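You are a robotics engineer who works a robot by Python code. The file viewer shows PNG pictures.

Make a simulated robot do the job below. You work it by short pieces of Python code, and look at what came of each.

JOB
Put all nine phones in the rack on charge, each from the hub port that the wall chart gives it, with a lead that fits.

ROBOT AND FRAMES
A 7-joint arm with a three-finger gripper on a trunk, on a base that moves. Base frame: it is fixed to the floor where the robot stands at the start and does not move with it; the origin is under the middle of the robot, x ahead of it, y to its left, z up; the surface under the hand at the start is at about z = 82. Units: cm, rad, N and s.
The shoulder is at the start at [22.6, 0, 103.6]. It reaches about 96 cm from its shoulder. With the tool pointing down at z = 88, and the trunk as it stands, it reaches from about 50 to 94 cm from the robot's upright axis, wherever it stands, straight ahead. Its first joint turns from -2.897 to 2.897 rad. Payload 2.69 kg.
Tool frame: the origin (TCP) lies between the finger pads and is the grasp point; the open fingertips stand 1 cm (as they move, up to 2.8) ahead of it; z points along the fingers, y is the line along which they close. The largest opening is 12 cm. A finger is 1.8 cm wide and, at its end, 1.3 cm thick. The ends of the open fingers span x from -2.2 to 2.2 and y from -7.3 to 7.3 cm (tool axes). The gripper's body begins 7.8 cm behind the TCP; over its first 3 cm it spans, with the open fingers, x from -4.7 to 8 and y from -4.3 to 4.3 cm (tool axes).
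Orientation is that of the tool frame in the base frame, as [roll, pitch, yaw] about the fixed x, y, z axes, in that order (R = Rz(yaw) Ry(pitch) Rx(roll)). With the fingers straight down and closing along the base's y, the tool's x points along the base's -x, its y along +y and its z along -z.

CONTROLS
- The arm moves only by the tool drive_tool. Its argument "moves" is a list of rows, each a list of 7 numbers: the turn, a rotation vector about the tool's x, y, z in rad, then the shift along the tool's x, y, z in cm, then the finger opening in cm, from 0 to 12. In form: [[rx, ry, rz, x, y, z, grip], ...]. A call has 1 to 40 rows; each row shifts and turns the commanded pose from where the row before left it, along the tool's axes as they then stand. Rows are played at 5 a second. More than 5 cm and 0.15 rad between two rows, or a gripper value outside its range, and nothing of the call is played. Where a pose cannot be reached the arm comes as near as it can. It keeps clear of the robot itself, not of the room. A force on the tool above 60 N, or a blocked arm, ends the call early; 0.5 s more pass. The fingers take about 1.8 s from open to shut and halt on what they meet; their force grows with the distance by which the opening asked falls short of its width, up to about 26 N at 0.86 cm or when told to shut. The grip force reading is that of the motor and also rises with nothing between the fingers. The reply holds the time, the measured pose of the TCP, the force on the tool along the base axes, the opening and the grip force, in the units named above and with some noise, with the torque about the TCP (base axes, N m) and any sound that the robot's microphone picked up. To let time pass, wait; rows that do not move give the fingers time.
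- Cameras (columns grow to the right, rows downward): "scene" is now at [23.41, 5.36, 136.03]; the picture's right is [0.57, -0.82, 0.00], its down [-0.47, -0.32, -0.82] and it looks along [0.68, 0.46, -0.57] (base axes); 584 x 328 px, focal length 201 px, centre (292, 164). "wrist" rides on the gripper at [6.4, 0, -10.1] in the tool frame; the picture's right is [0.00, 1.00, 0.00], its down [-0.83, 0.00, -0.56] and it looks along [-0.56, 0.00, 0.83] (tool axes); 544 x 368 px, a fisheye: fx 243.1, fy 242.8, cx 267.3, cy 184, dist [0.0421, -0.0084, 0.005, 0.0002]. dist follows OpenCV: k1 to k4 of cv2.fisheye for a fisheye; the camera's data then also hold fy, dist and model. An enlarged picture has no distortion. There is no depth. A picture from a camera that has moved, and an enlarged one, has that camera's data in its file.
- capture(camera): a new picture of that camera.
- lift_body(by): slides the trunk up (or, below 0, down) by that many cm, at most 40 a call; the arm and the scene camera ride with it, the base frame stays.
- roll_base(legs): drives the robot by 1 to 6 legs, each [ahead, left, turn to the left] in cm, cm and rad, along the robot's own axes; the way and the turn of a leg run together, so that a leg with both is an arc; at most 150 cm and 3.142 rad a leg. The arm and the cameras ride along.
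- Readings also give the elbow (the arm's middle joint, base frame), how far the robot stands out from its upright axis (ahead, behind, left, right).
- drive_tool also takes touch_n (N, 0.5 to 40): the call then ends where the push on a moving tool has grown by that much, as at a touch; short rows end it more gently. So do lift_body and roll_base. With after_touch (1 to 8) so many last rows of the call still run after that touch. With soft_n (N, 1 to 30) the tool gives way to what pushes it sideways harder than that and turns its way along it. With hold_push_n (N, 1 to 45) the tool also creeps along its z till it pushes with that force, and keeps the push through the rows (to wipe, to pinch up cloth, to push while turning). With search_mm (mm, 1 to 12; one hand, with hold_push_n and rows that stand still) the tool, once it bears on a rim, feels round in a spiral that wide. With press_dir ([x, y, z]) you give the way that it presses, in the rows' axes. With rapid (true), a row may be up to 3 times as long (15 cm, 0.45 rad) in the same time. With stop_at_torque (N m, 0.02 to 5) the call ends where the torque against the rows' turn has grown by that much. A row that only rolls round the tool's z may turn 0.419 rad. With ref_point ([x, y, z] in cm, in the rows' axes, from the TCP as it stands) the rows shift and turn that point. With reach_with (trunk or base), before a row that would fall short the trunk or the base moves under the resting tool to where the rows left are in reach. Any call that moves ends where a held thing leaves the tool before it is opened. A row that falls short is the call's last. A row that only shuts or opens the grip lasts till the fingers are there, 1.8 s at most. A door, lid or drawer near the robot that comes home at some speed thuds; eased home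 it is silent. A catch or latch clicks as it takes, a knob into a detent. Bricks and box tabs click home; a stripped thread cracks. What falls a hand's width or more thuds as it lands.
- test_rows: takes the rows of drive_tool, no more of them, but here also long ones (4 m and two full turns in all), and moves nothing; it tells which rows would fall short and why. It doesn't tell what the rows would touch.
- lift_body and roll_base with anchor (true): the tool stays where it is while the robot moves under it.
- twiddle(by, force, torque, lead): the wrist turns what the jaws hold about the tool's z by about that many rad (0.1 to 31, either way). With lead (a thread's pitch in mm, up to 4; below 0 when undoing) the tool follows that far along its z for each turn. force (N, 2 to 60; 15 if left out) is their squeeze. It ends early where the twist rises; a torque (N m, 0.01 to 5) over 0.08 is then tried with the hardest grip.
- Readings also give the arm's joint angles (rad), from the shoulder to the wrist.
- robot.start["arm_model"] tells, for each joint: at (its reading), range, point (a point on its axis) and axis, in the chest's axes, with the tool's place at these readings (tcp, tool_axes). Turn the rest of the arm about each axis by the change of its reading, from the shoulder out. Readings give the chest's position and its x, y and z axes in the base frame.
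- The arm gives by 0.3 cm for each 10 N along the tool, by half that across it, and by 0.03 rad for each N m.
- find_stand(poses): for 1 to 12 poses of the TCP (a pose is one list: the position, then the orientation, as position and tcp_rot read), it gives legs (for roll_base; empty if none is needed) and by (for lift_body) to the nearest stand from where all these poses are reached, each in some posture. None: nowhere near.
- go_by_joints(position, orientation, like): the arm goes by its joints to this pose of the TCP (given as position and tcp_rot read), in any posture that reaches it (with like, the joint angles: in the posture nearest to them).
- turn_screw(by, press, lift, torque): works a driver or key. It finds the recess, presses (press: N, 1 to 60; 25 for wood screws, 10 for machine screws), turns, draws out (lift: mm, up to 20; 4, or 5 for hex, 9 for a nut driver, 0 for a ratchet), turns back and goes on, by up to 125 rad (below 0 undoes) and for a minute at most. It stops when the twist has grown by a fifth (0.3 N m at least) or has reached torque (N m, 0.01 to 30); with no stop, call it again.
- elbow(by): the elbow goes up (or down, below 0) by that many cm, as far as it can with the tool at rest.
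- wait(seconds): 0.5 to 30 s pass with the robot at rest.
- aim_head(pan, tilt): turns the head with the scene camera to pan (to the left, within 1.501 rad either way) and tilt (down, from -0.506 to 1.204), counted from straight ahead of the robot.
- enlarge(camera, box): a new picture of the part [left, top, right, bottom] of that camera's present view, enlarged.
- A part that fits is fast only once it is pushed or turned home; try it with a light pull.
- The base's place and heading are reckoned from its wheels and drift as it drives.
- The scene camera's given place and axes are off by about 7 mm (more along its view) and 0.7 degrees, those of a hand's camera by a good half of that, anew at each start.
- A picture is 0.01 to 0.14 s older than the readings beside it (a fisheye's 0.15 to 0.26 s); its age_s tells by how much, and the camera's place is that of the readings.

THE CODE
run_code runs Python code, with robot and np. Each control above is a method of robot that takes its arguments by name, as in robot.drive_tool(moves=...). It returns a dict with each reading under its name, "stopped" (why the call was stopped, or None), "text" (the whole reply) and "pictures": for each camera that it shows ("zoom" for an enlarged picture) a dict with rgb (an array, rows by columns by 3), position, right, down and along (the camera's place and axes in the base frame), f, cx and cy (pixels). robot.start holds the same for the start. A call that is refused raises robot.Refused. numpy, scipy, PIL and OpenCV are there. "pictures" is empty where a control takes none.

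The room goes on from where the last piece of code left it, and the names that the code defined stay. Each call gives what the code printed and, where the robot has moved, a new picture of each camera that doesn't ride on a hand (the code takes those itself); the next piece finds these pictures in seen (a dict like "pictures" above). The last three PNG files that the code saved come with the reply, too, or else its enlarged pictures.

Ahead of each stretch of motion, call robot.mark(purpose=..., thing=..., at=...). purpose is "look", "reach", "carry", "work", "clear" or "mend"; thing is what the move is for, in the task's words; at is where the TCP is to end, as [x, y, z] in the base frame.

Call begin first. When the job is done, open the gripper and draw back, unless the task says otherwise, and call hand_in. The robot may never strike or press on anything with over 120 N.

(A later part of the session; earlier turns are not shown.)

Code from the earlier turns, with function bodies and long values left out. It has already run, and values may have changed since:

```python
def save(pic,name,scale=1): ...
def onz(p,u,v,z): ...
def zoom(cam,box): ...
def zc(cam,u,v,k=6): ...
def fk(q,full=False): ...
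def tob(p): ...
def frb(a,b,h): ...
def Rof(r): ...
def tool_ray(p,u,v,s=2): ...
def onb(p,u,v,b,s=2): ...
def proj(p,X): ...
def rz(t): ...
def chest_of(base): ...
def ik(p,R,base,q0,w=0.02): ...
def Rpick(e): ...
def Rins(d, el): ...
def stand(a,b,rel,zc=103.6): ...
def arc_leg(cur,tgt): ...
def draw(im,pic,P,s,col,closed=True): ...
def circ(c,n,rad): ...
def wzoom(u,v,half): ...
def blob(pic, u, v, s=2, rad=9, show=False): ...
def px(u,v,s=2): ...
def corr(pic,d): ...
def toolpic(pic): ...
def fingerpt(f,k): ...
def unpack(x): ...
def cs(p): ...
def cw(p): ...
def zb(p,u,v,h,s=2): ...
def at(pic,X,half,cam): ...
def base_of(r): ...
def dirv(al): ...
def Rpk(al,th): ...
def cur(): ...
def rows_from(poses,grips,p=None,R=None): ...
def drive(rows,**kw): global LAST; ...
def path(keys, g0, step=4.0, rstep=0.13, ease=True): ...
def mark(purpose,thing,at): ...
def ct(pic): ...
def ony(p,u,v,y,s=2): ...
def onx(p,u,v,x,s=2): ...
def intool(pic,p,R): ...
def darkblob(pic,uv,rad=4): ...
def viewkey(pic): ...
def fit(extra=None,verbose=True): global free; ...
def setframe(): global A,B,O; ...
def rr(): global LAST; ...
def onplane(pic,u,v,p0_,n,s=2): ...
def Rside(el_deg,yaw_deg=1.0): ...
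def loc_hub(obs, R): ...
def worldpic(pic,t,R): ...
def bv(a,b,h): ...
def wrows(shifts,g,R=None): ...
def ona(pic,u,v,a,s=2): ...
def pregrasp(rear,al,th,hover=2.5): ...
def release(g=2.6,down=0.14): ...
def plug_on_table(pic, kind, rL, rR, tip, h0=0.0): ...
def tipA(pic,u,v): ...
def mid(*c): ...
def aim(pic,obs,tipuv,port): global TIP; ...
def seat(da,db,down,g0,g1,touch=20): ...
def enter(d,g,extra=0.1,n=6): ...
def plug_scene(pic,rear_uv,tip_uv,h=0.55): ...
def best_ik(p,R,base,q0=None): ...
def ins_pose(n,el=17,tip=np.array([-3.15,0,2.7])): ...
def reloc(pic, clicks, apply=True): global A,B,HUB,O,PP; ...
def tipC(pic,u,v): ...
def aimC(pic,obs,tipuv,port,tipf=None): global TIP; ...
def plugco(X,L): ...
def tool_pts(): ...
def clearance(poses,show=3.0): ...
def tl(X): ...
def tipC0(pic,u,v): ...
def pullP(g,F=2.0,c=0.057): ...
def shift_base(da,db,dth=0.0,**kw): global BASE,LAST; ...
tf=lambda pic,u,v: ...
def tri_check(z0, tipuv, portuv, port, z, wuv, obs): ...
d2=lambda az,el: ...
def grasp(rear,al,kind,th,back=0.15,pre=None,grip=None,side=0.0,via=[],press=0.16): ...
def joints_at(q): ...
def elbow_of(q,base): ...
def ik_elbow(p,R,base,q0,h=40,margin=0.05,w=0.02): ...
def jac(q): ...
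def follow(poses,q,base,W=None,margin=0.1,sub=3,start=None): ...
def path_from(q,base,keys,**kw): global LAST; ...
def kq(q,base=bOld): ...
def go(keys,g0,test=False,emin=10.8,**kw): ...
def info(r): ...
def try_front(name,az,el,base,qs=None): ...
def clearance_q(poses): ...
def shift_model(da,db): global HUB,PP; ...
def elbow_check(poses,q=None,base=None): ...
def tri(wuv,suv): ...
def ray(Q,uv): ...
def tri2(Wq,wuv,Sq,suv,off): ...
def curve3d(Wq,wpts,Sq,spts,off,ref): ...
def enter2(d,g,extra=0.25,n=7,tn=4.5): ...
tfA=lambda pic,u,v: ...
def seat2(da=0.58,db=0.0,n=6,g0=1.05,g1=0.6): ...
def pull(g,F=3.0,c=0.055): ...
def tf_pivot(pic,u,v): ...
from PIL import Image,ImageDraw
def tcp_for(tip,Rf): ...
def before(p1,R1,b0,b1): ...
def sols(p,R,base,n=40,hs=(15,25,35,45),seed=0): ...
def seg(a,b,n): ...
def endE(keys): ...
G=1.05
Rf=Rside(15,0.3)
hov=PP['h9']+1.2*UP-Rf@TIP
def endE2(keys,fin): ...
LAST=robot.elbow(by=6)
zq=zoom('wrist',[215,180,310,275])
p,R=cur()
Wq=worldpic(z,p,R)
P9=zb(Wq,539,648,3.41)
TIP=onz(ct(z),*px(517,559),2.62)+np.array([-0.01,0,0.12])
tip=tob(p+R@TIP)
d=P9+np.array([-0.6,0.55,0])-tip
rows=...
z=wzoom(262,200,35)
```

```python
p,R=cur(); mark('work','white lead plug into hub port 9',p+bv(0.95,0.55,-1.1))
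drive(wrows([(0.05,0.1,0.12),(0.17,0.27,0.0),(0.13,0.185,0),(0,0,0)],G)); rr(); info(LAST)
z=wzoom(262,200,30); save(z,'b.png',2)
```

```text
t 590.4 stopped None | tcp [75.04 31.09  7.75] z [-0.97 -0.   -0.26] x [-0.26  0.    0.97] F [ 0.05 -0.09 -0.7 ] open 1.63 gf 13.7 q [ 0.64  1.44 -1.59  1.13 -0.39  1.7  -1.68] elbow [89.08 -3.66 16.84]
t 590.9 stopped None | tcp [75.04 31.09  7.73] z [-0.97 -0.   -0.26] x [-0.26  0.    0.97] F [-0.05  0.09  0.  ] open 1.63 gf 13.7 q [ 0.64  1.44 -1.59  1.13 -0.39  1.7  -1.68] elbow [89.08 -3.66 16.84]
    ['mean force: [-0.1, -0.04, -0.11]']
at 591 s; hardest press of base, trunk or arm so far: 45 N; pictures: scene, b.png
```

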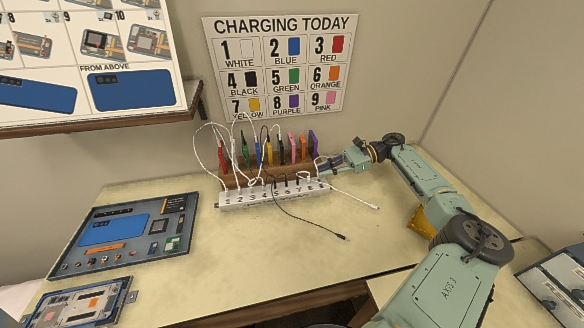

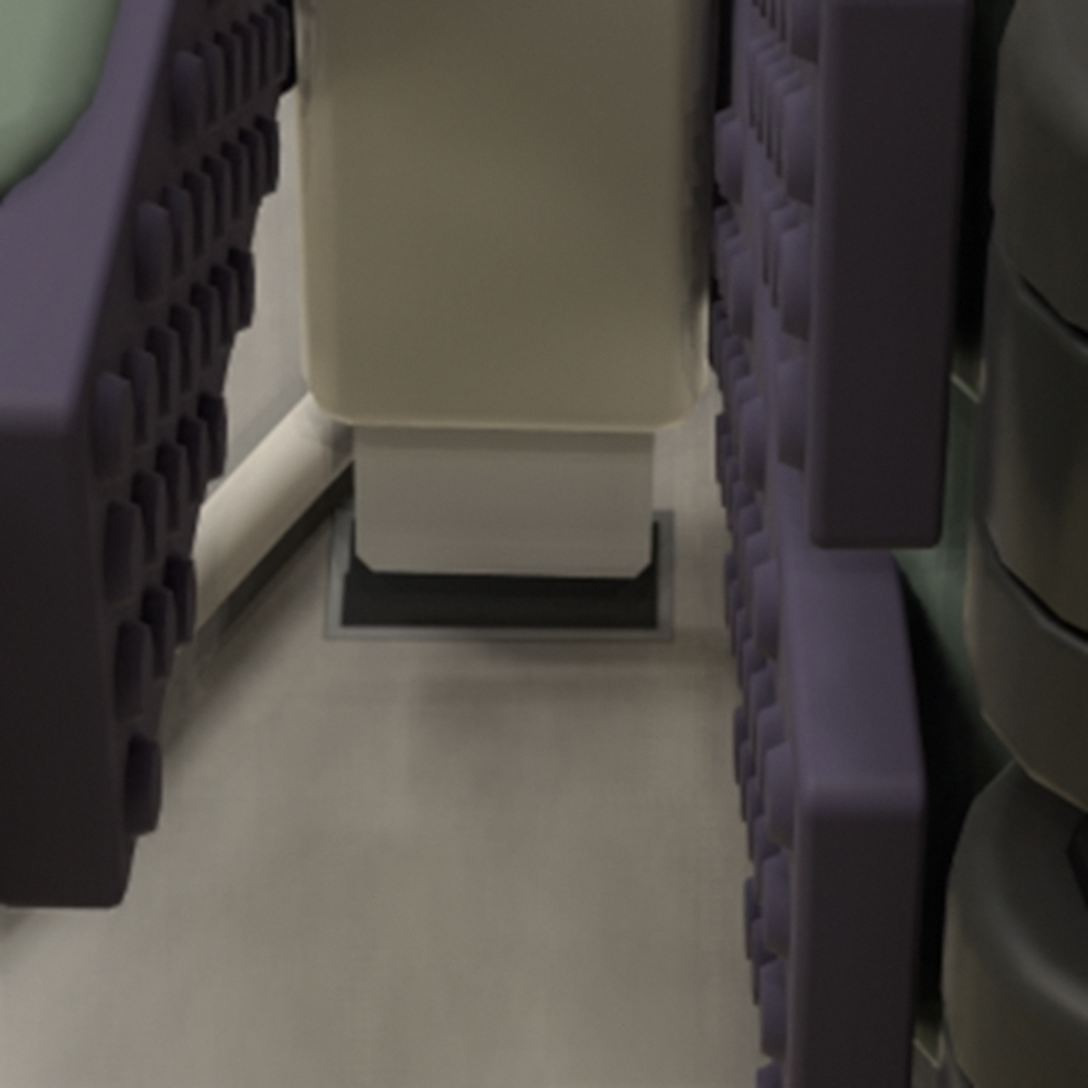

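```python
p,R=cur(); mark('work','ease the lead off hub port 9',p+bv(-0.28,-1.6,-0.2))
rows=wrows([(-0.28,0.17,0.0)]+[(0,0,-0.1)]*6+[(0,-0.15,-0.06),(0,-0.5,0),(0,-0.6,0),(0,-0.5,0),(0,-0.1,0),(0,0,0)],G)
drive(rows,touch_n=1.8,after_touch=6)
z=wzoom(262,200,45); save(z,'a.png',2)
mark('work','white lead plug into hub port 9',p+bv(0.6,0,-1.2))
drive(wrows([(0.03,0.3,0.14),(0.1,0.7,0),(0.1,0.5,0),(0.05,0.18,0),(0,0,0)],G)); rr(); info(LAST)
z=wzoom(262,200,30); save(z,'b.png',2)
```

```text
t 594.0 stopped None | tcp [74.85 29.42  7.4 ] z [-0.97 -0.   -0.26] x [-0.26  0.    0.97] F [ 0.45  0.62 -0.4 ] open 1.63 gf 13.6 q [ 0.7   1.43 -1.59  1.21 -0.4   1.68 -1.67] elbow [89.46 -5.72 16.49]
    ['a touch in row 7; it went on from row 8']
t 595.1 stopped None | tcp [75.19 31.04  7.57] z [-0.97 -0.   -0.26] x [-0.26  0.    0.97] F [-0.14  0.62  0.  ] open 1.63 gf 13.8 q [ 0.64  1.43 -1.58  1.13 -0.4   1.7  -1.67] elbow [88.6  -3.66 16.63]
t 595.6 stopped None | tcp [75.18 31.07  7.55] z [-0.97 -0.   -0.26] x [-0.26  0.    0.97] F [-0.02  0.22 -1.  ] open 1.63 gf 14.7 q [ 0.64  1.43 -1.58  1.12 -0.4   1.7  -1.67] elbow [88.6  -3.66 16.63]
    ['mean force: [-0.27, 0.25, -0.06]']
at 596 s; hardest press of base, trunk or arm so far: 45 N; pictures: scene, a.png, b.png
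```

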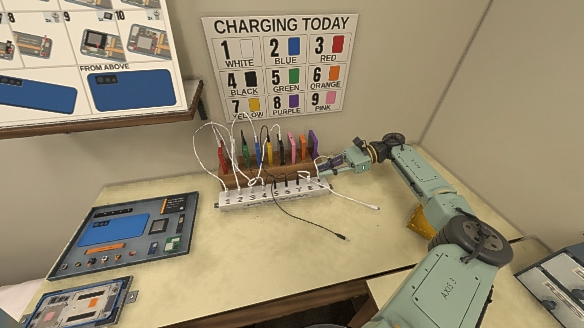

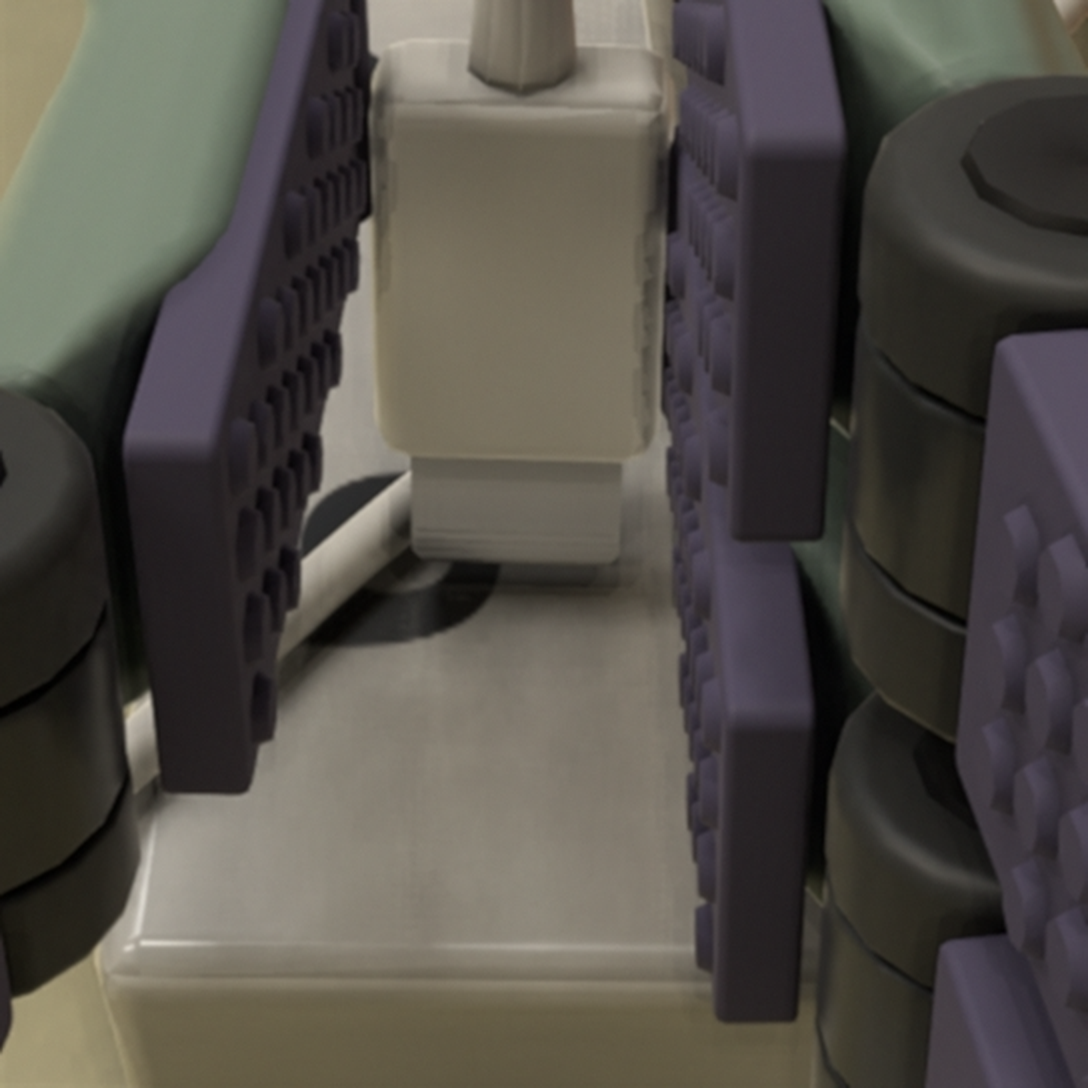

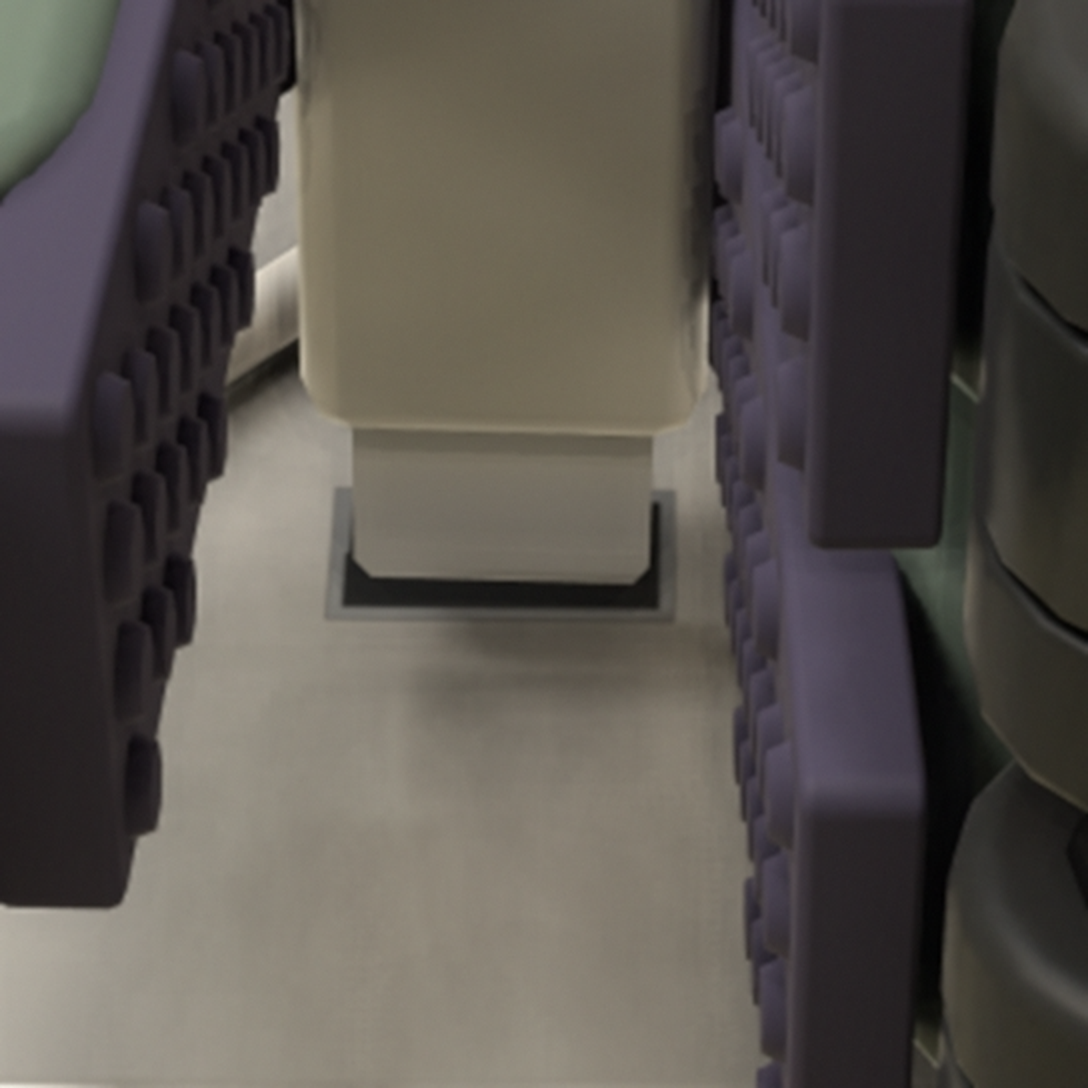

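```python
drive(wrows([(-0.08,0,-0.02)]+[(0.005,0,-0.11)]*6+[(0.02,0,-0.12),(0.02,0,-0.1),(0,0,0)],G),touch_n=4.5,after_touch=3); rr(); info(LAST)
z=wzoom(262,200,30); save(z,'b.png',2)
```

```text
t 598.4 stopped None | tcp [75.04 31.1   7.4 ] z [-0.97 -0.   -0.26] x [-0.26  0.    0.97] F [-0.72  0.03  1.6 ] open 1.63 gf 13.8 q [ 0.64  1.42 -1.58  1.12 -0.41  1.71 -1.68] elbow [88.68 -3.59 16.17]
    ['a touch in row 7; it went on from row 8']
t 598.9 stopped None | tcp [75.04 31.13  7.39] z [-0.97 -0.   -0.26] x [-0.26  0.    0.97] F [-0.43 -0.84  2.2 ] open 1.63 gf 14.0 q [ 0.64  1.42 -1.58  1.12 -0.41  1.71 -1.68] elbow [88.68 -3.59 16.17]
    ['mean force: [-0.47, 0.03, 1.9]']
at 599 s; hardest press of base, trunk or arm so far: 45 N; pictures: scene, b.png
```

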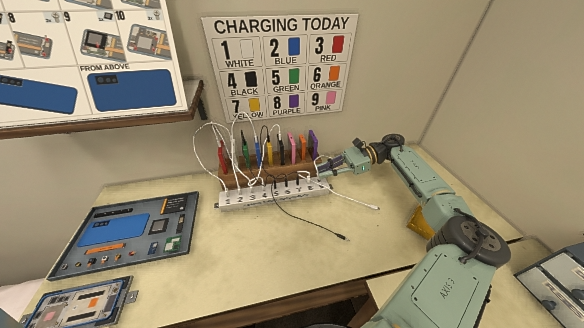

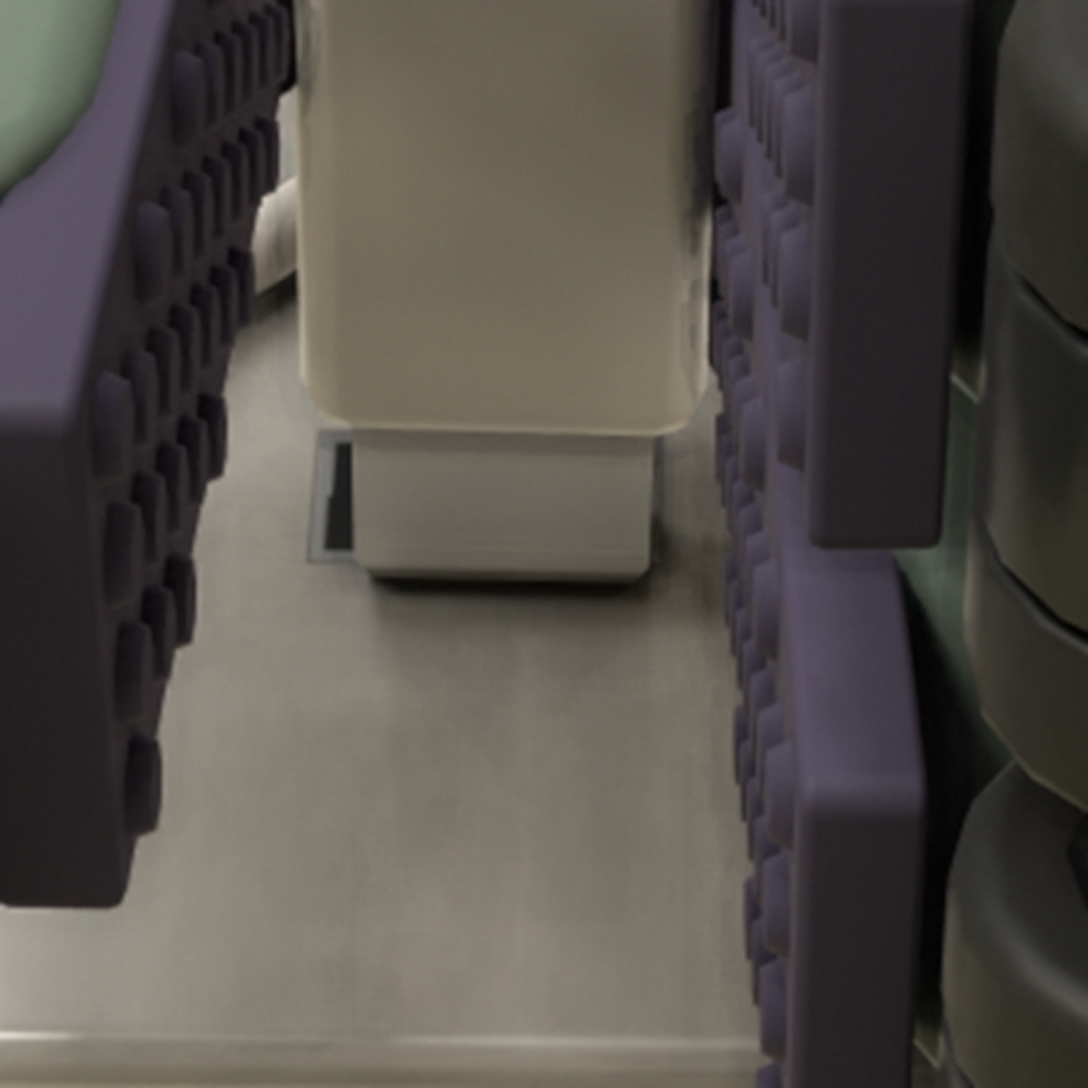

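```python
drive(wrows([(-0.03,-0.01,0.12),(-0.17,-0.06,0.0),(0,0,-0.1),(0,0,-0.12),(0.01,0,-0.12),(0.02,0,-0.12),(0,0,0)],G)); rr(); info(LAST)
z=wzoom(262,200,30); save(z,'b.png',2)
```

```text
t 600.6 stopped None | tcp [74.99 30.99  6.95] z [-0.97  0.   -0.26] x [-0.26  0.    0.97] F [-0.29  2.04  5.5 ] open 1.63 gf 13.5 q [ 0.64  1.42 -1.58  1.13 -0.41  1.7  -1.68] elbow [88.7  -4.11 16.15]
t 601.1 stopped None | tcp [74.99 30.99  6.95] z [-0.97 -0.   -0.26] x [-0.26  0.    0.97] F [ 0.46 -0.19  3.9 ] open 1.63 gf 13.8 q [ 0.64  1.41 -1.58  1.13 -0.41  1.7  -1.68] elbow [88.87 -4.25 16.32]
    ['mean force: [0.26, 1.09, 4.62]']
at 601 s; hardest press of base, trunk or arm so far: 45 N; pictures: scene, b.png
```

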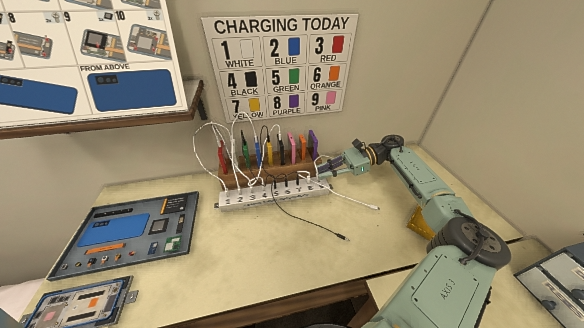

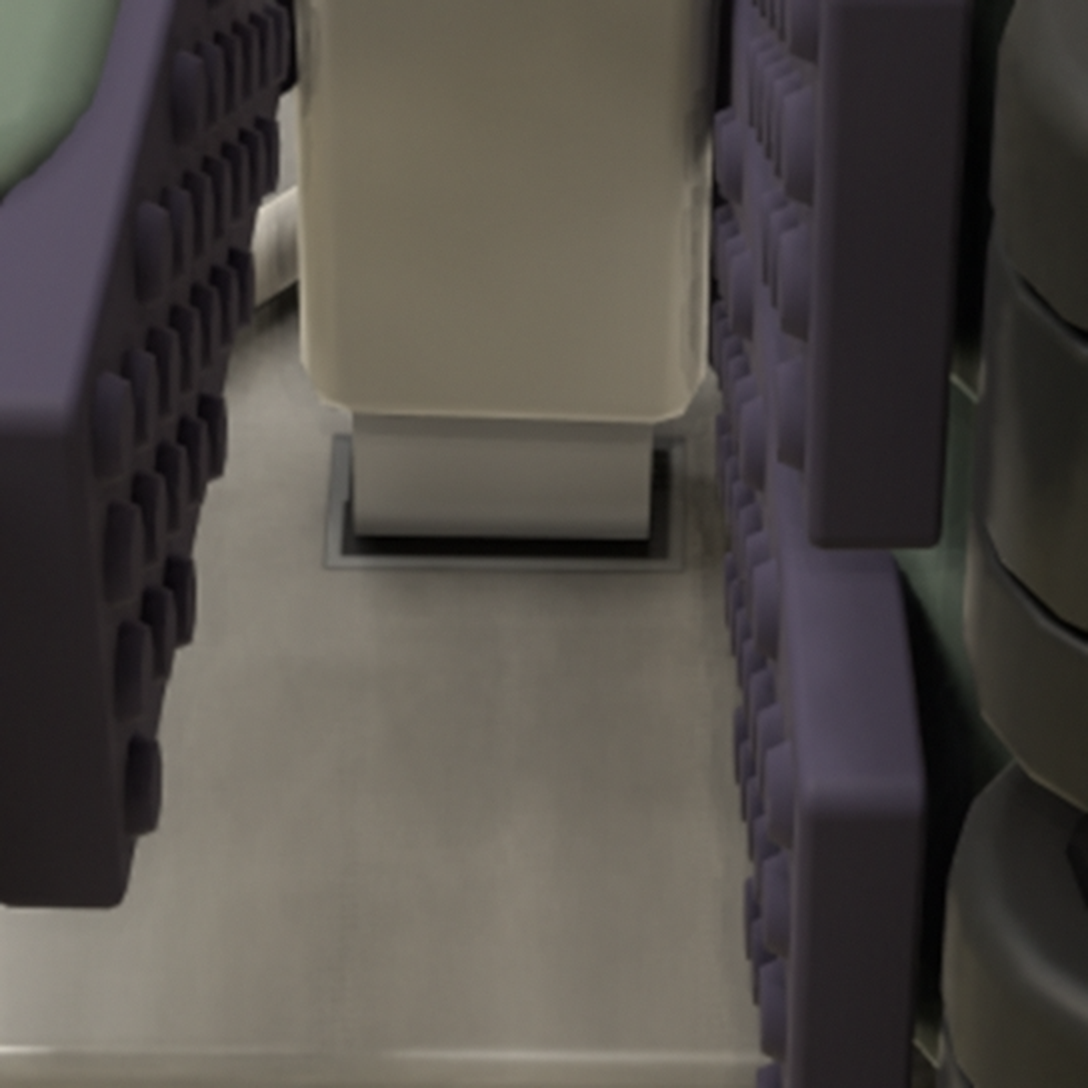

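```python
z=seat2(0.52,0.03)
```

```text
t 603.9 stopped None | tcp [75.43 31.    6.28] z [-0.97 -0.   -0.25] x [-0.25 -0.    0.97] F [-1.39  0.56 11.4 ] open 1.62 gf 25.6 q [ 0.64  1.4  -1.58  1.09 -0.41  1.72 -1.7 ] elbow [88.65 -3.87 15.36]
    ['heard: snap']
t 604.4 stopped None | tcp [75.43 31.    6.28] z [-0.97 -0.   -0.25] x [-0.25 -0.    0.97] F [-1.06  0.41 12.5 ] open 1.62 gf 25.9 q [ 0.64  1.4  -1.58  1.09 -0.41  1.72 -1.7 ] elbow [88.65 -3.87 15.36]
    ['mean force: [-1.22, 1.26, 12.23]']
at 604 s; hardest press of base, trunk or arm so far: 45 N; pictures: scene, b.png
```

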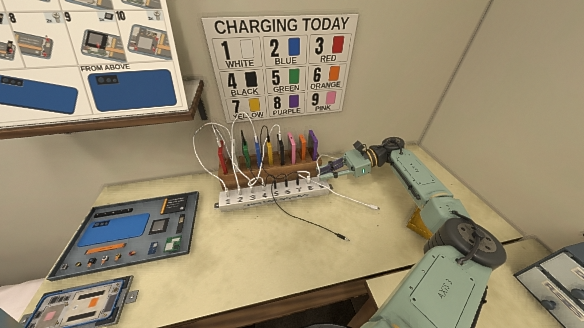

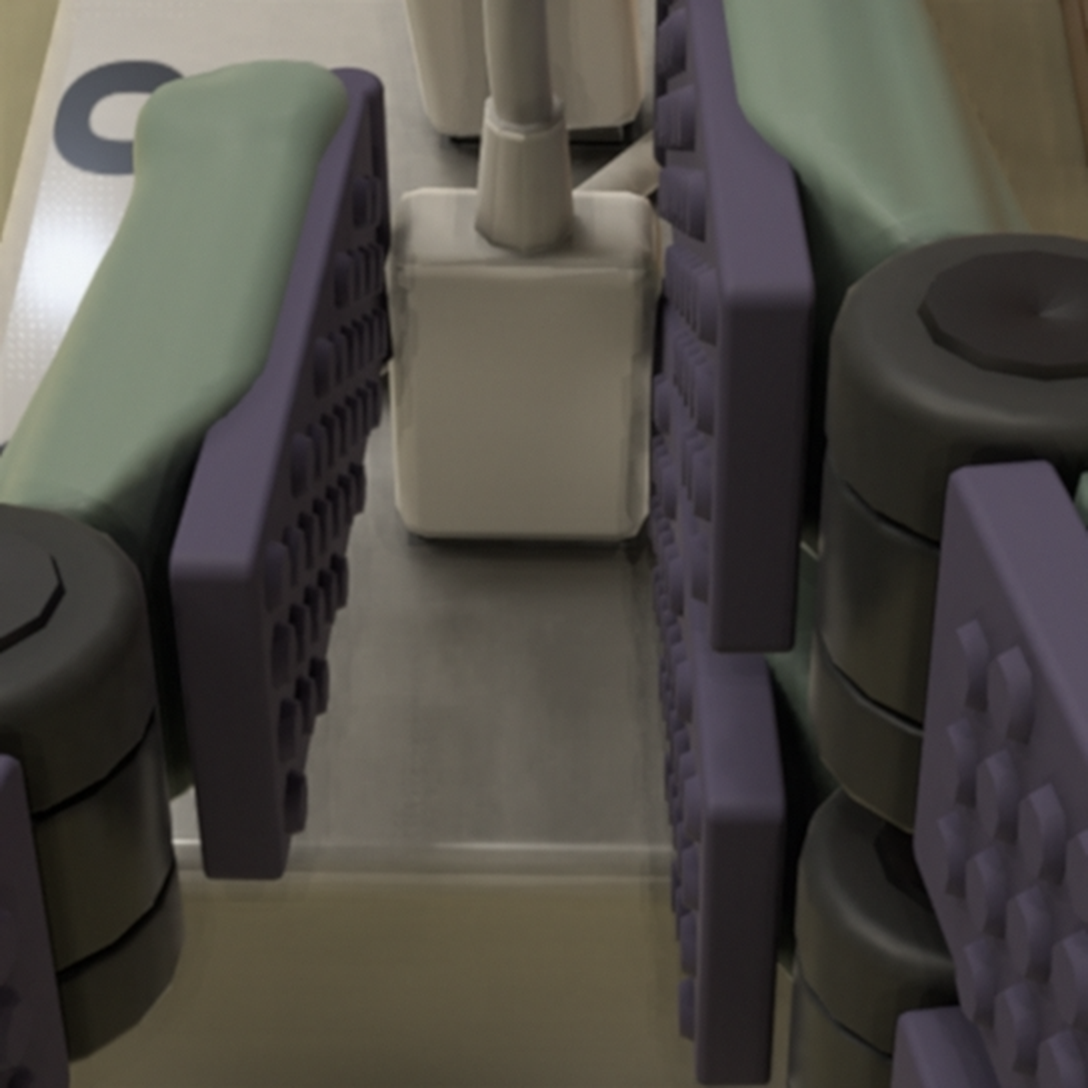

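```python
zq=wzoom(261,140,16)
pull(0.6); z=wzoom(262,190,50)
release(); rr()
a_=Image.open('pics/694_zoom.png').convert('RGB')
W=Image.new('RGB',(1200,800))
W.paste(a_.crop((190,10,340,110)).resize((600,400),Image.BICUBIC),(0,0))
W.paste(Image.fromarray(z['rgb']).crop((190,20,340,120)).resize((600,400),Image.BICUBIC),(600,0))
W.paste(a_.crop((190,210,340,310)).resize((600,400),Image.BICUBIC),(0,400))
W.paste(Image.fromarray(z['rgb']).crop((190,220,340,320)).resize((600,400),Image.BICUBIC),(600,400))
W.save('b.png')
zs=zoom('scene',[310,125,440,200]); save(zs,'a.png',2)
w=robot.capture(camera='wrist')['pictures']['wrist']; save(w,'c.png',2)
```

```text
t 605.3 stopped None | tcp [75.44 31.05  6.29] z [-0.96 -0.01 -0.27] x [-0.27  0.    0.96] F [-2.83  0.05 -8.5 ] open 1.62 gf 26.1 q [ 0.64  1.41 -1.58  1.11 -0.43  1.71 -1.68] elbow [88.92 -3.5  15.59]
    ['mean force: [-1.89, 2.3, -6.4]']
t 606.3 stopped None | tcp [75.47 30.96  6.63] z [-0.97 -0.   -0.26] x [-0.26  0.    0.97] F [0.26 0.15 0.3 ] open 2.59 gf 0.1 q [ 0.64  1.41 -1.57  1.1  -0.42  1.72 -1.69] elbow [88.86 -3.71 15.91]
at 607 s; hardest press of base, trunk or arm so far: 45 N; pictures: scene, b.png, a.png, c.png
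```

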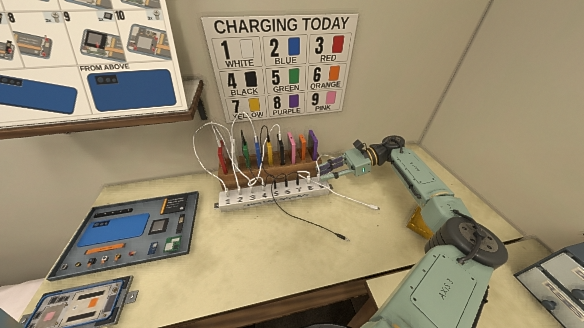

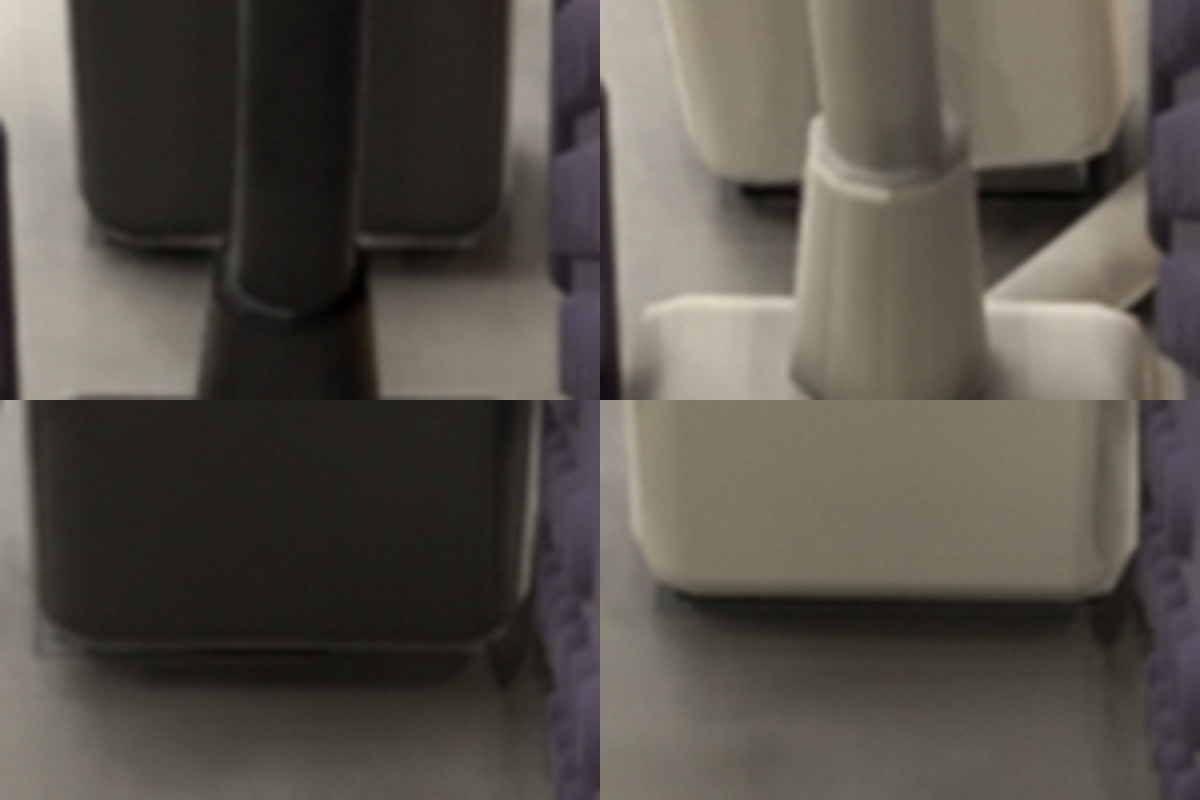

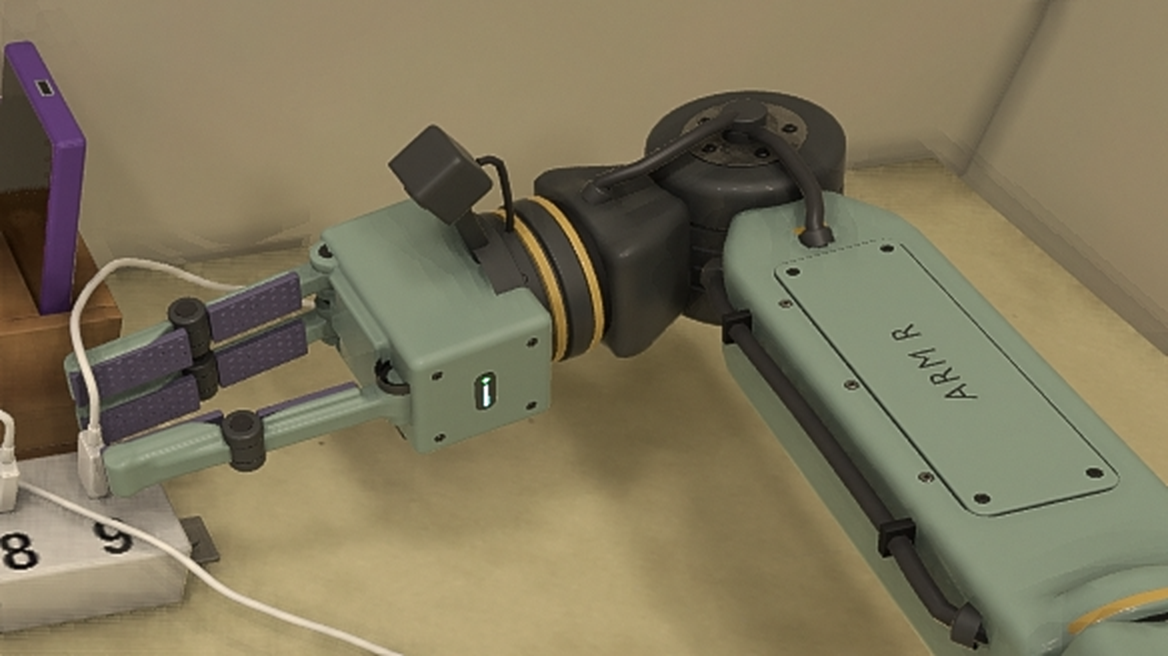

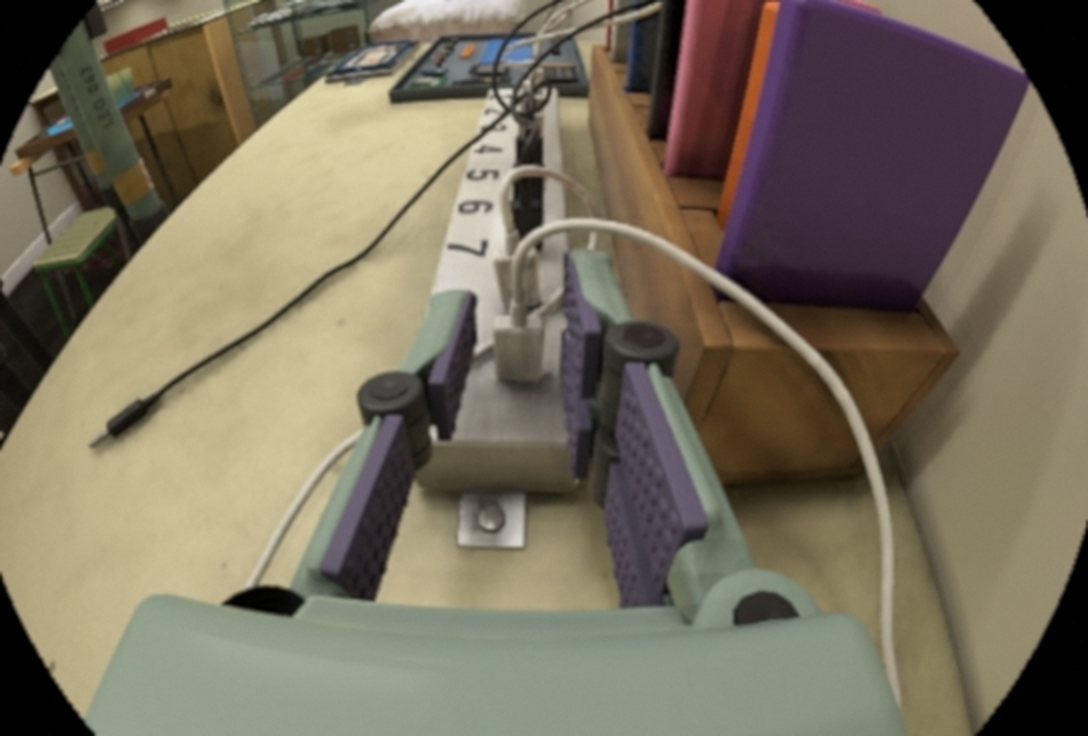

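```python
zq=wzoom(262,145,26); save(zq,'b.png',2)
zs=zoom('scene',[290,172,326,196]); save(zs,'a.png',2)
```

```text
at 607 s; hardest press of base, trunk or arm so far: 45 N; pictures: b.png, a.png
```

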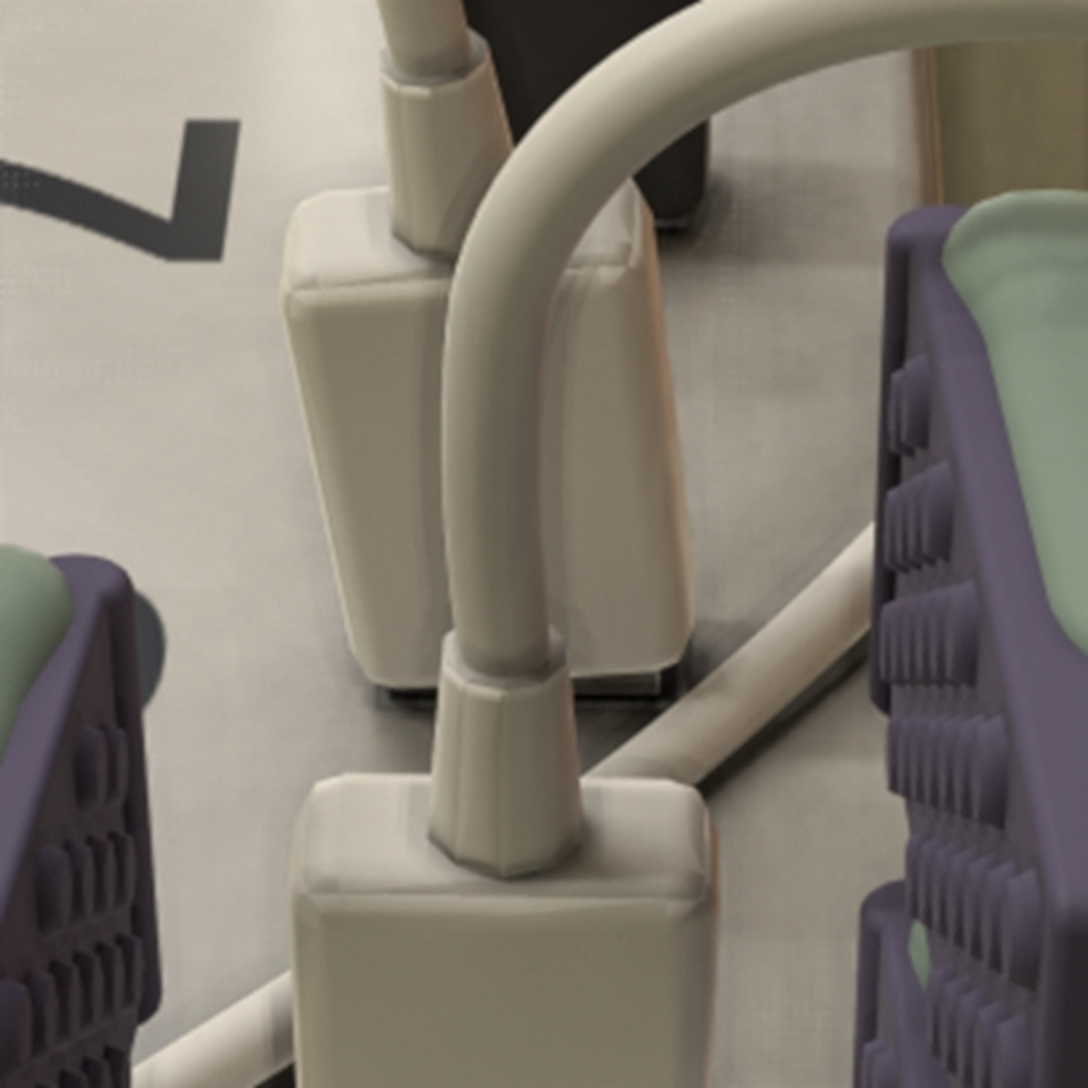

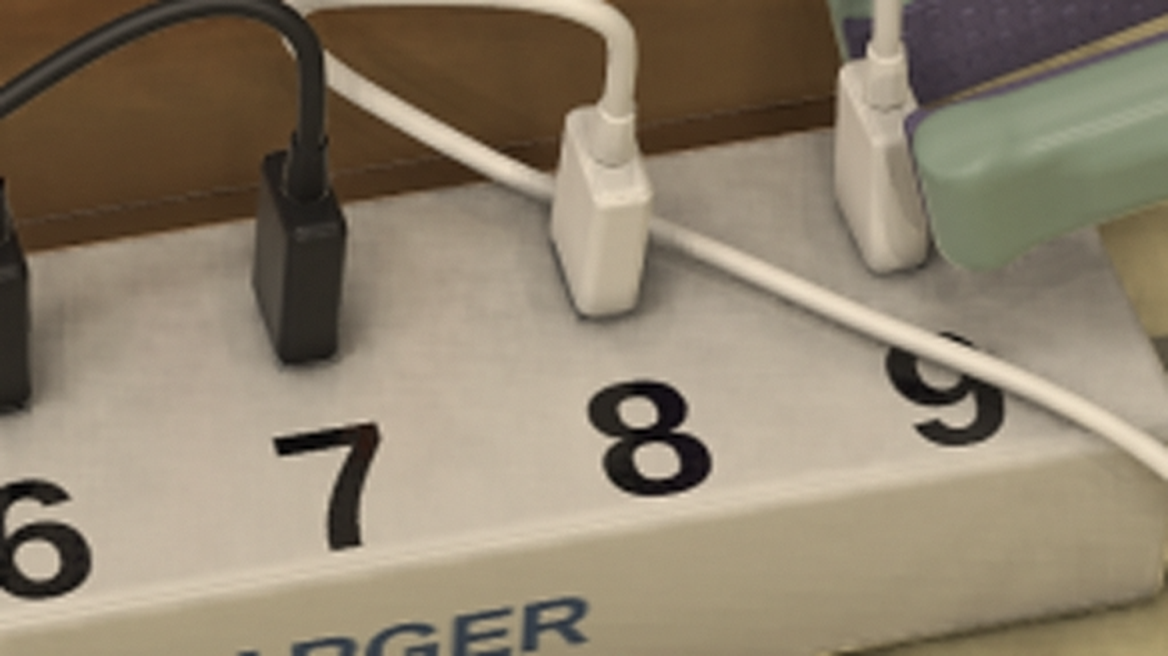

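```python
p,R=cur(); mark('work','press the plug in hub port 8 fully home',p+bv(-3.9,0,-0.2))
drive(wrows([(-0.6,0,0.15),(-1.3,0,0.1),(-1.3,0,0),(-0.7,0,-0.1),(0,0,0)],2.6),touch_n=4); rr(); info(LAST)
z=wzoom(262,190,60); save(z,'b.png',2)
zs=zoom('scene',[290,160,340,196]); save(zs,'a.png',2)
```

```text
t 608.9 stopped None | tcp [71.52 31.09  6.72] z [-0.97 -0.   -0.26] x [-0.26  0.    0.97] F [0.68 1.   0.3 ] open 2.59 gf 0.1 q [ 0.66  1.39 -1.57  1.25 -0.43  1.61 -1.64] elbow [89.05 -4.45 15.3 ]
t 609.5 stopped None | tcp [71.52 31.09  6.73] z [-0.97 -0.   -0.26] x [-0.26  0.    0.97] F [ 0.65 -0.31 -0.4 ] open 2.59 gf 0.0 q [ 0.66  1.39 -1.57  1.25 -0.43  1.61 -1.64] elbow [89.05 -4.45 15.3 ]
    ['mean force: [-0.02, -0.2, -0.06]']
at 609 s; hardest press of base, trunk or arm so far: 45 N; pictures: scene, b.png, a.png
```

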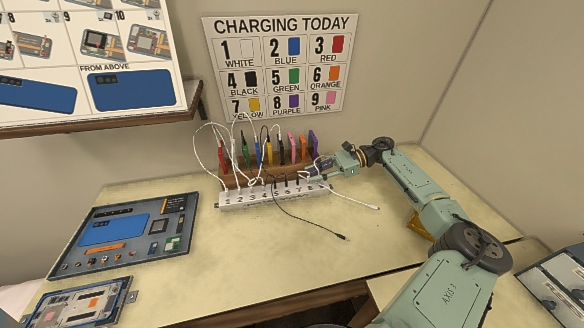

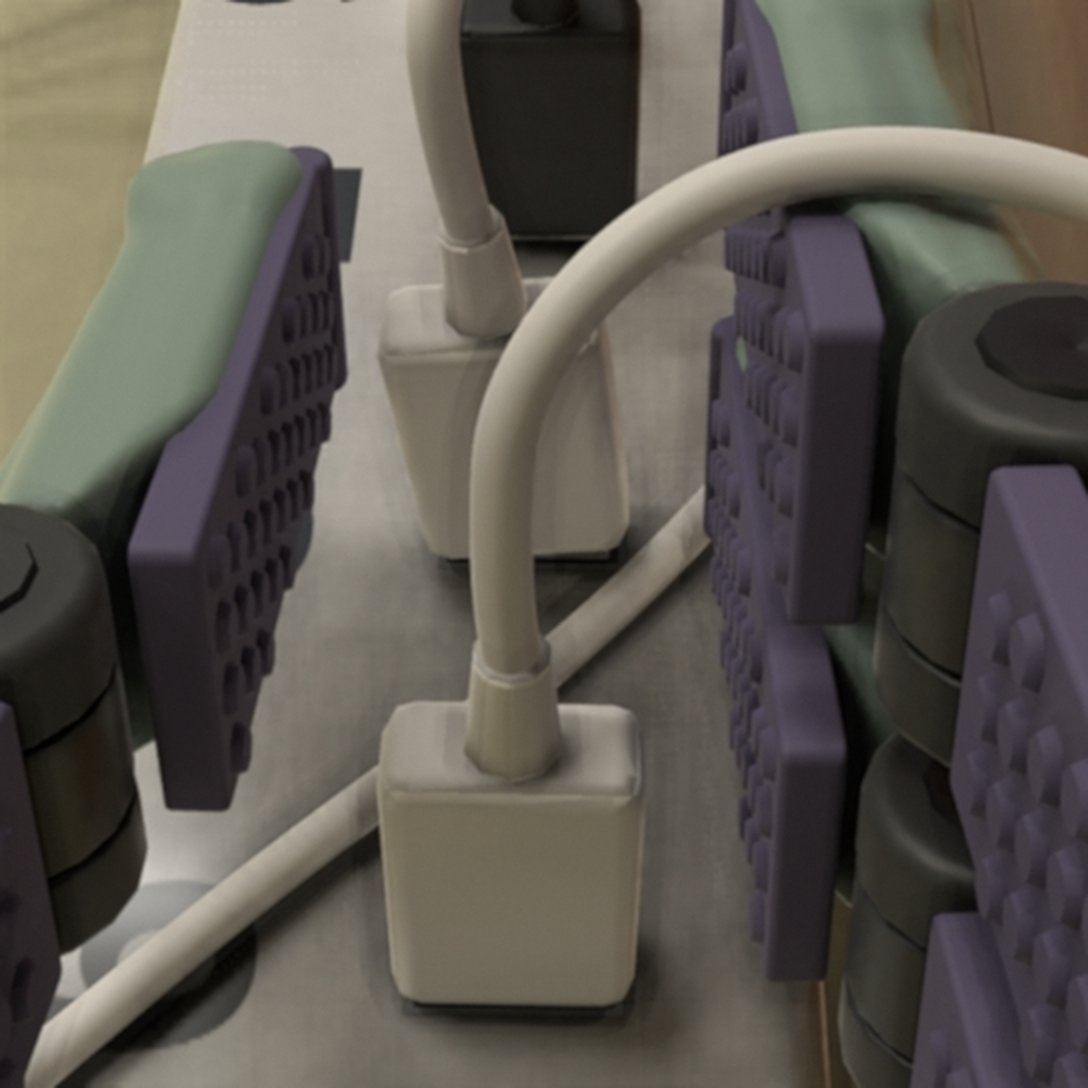

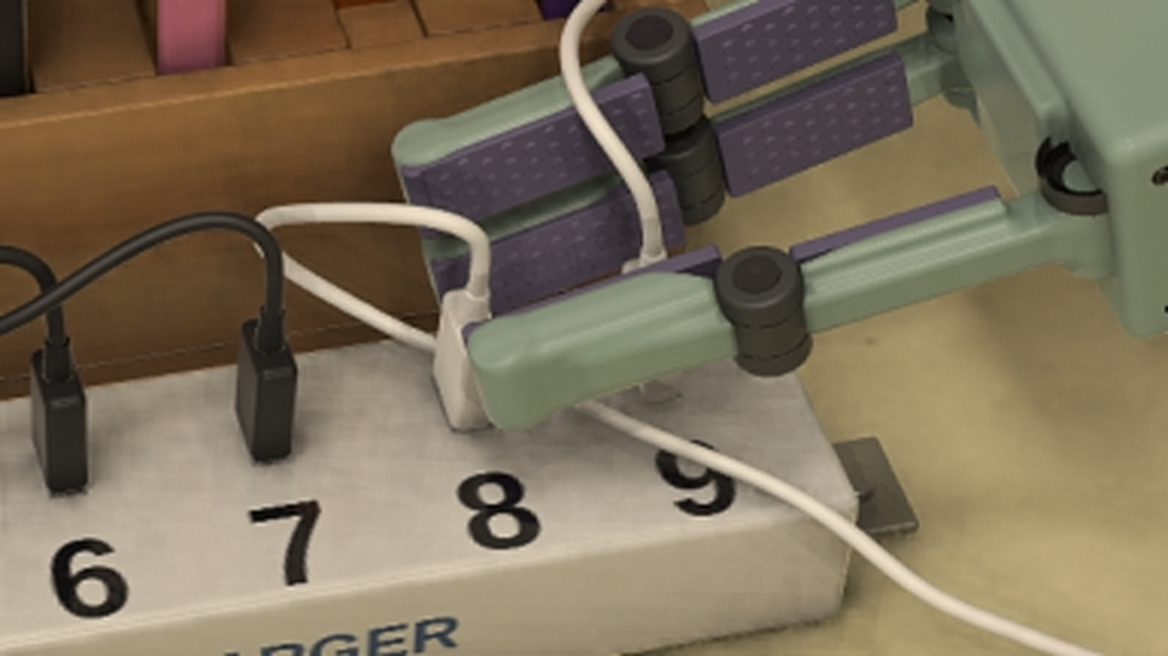

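```python
drive(wrows([(0,0.02,0),(0,0,0)],0.6))
z=wzoom(262,190,40); save(z,'a.png',2)
drive(wrows([(0,0,-0.15)]*4+[(0,0,0)],0.6),touch_n=13); rr(); info(LAST)
z=wzoom(262,190,40); save(z,'b.png',2)
```

```text
t 610.5 stopped None | tcp [71.53 31.11  6.73] z [-0.97 -0.   -0.26] x [-0.26  0.    0.97] F [ 0.72 -0.03 -0.1 ] open 1.6 gf 23.0 q [ 0.66  1.39 -1.57  1.25 -0.43  1.61 -1.64] elbow [89.05 -4.45 15.3 ]
t 611.6 stopped None | tcp [71.65 31.14  6.66] z [-0.97 -0.   -0.25] x [-0.25 -0.    0.97] F [ 2.44 -0.17  8.5 ] open 1.6 gf 23.2 q [ 0.67  1.4  -1.59  1.25 -0.41  1.6  -1.65] elbow [88.87 -4.57 15.61]
t 612.2 stopped None | tcp [71.65 31.14  6.64] z [-0.97 -0.   -0.26] x [-0.26 -0.    0.97] F [ 2.08 -0.74  9.5 ] open 1.6 gf 23.1 q [ 0.67  1.4  -1.59  1.25 -0.41  1.6  -1.65] elbow [88.87 -4.57 15.61]
    ['mean force: [1.5, -1.08, 9.32]']
at 612 s; hardest press of base, trunk or arm so far: 45 N; pictures: scene, a.png, b.png
```

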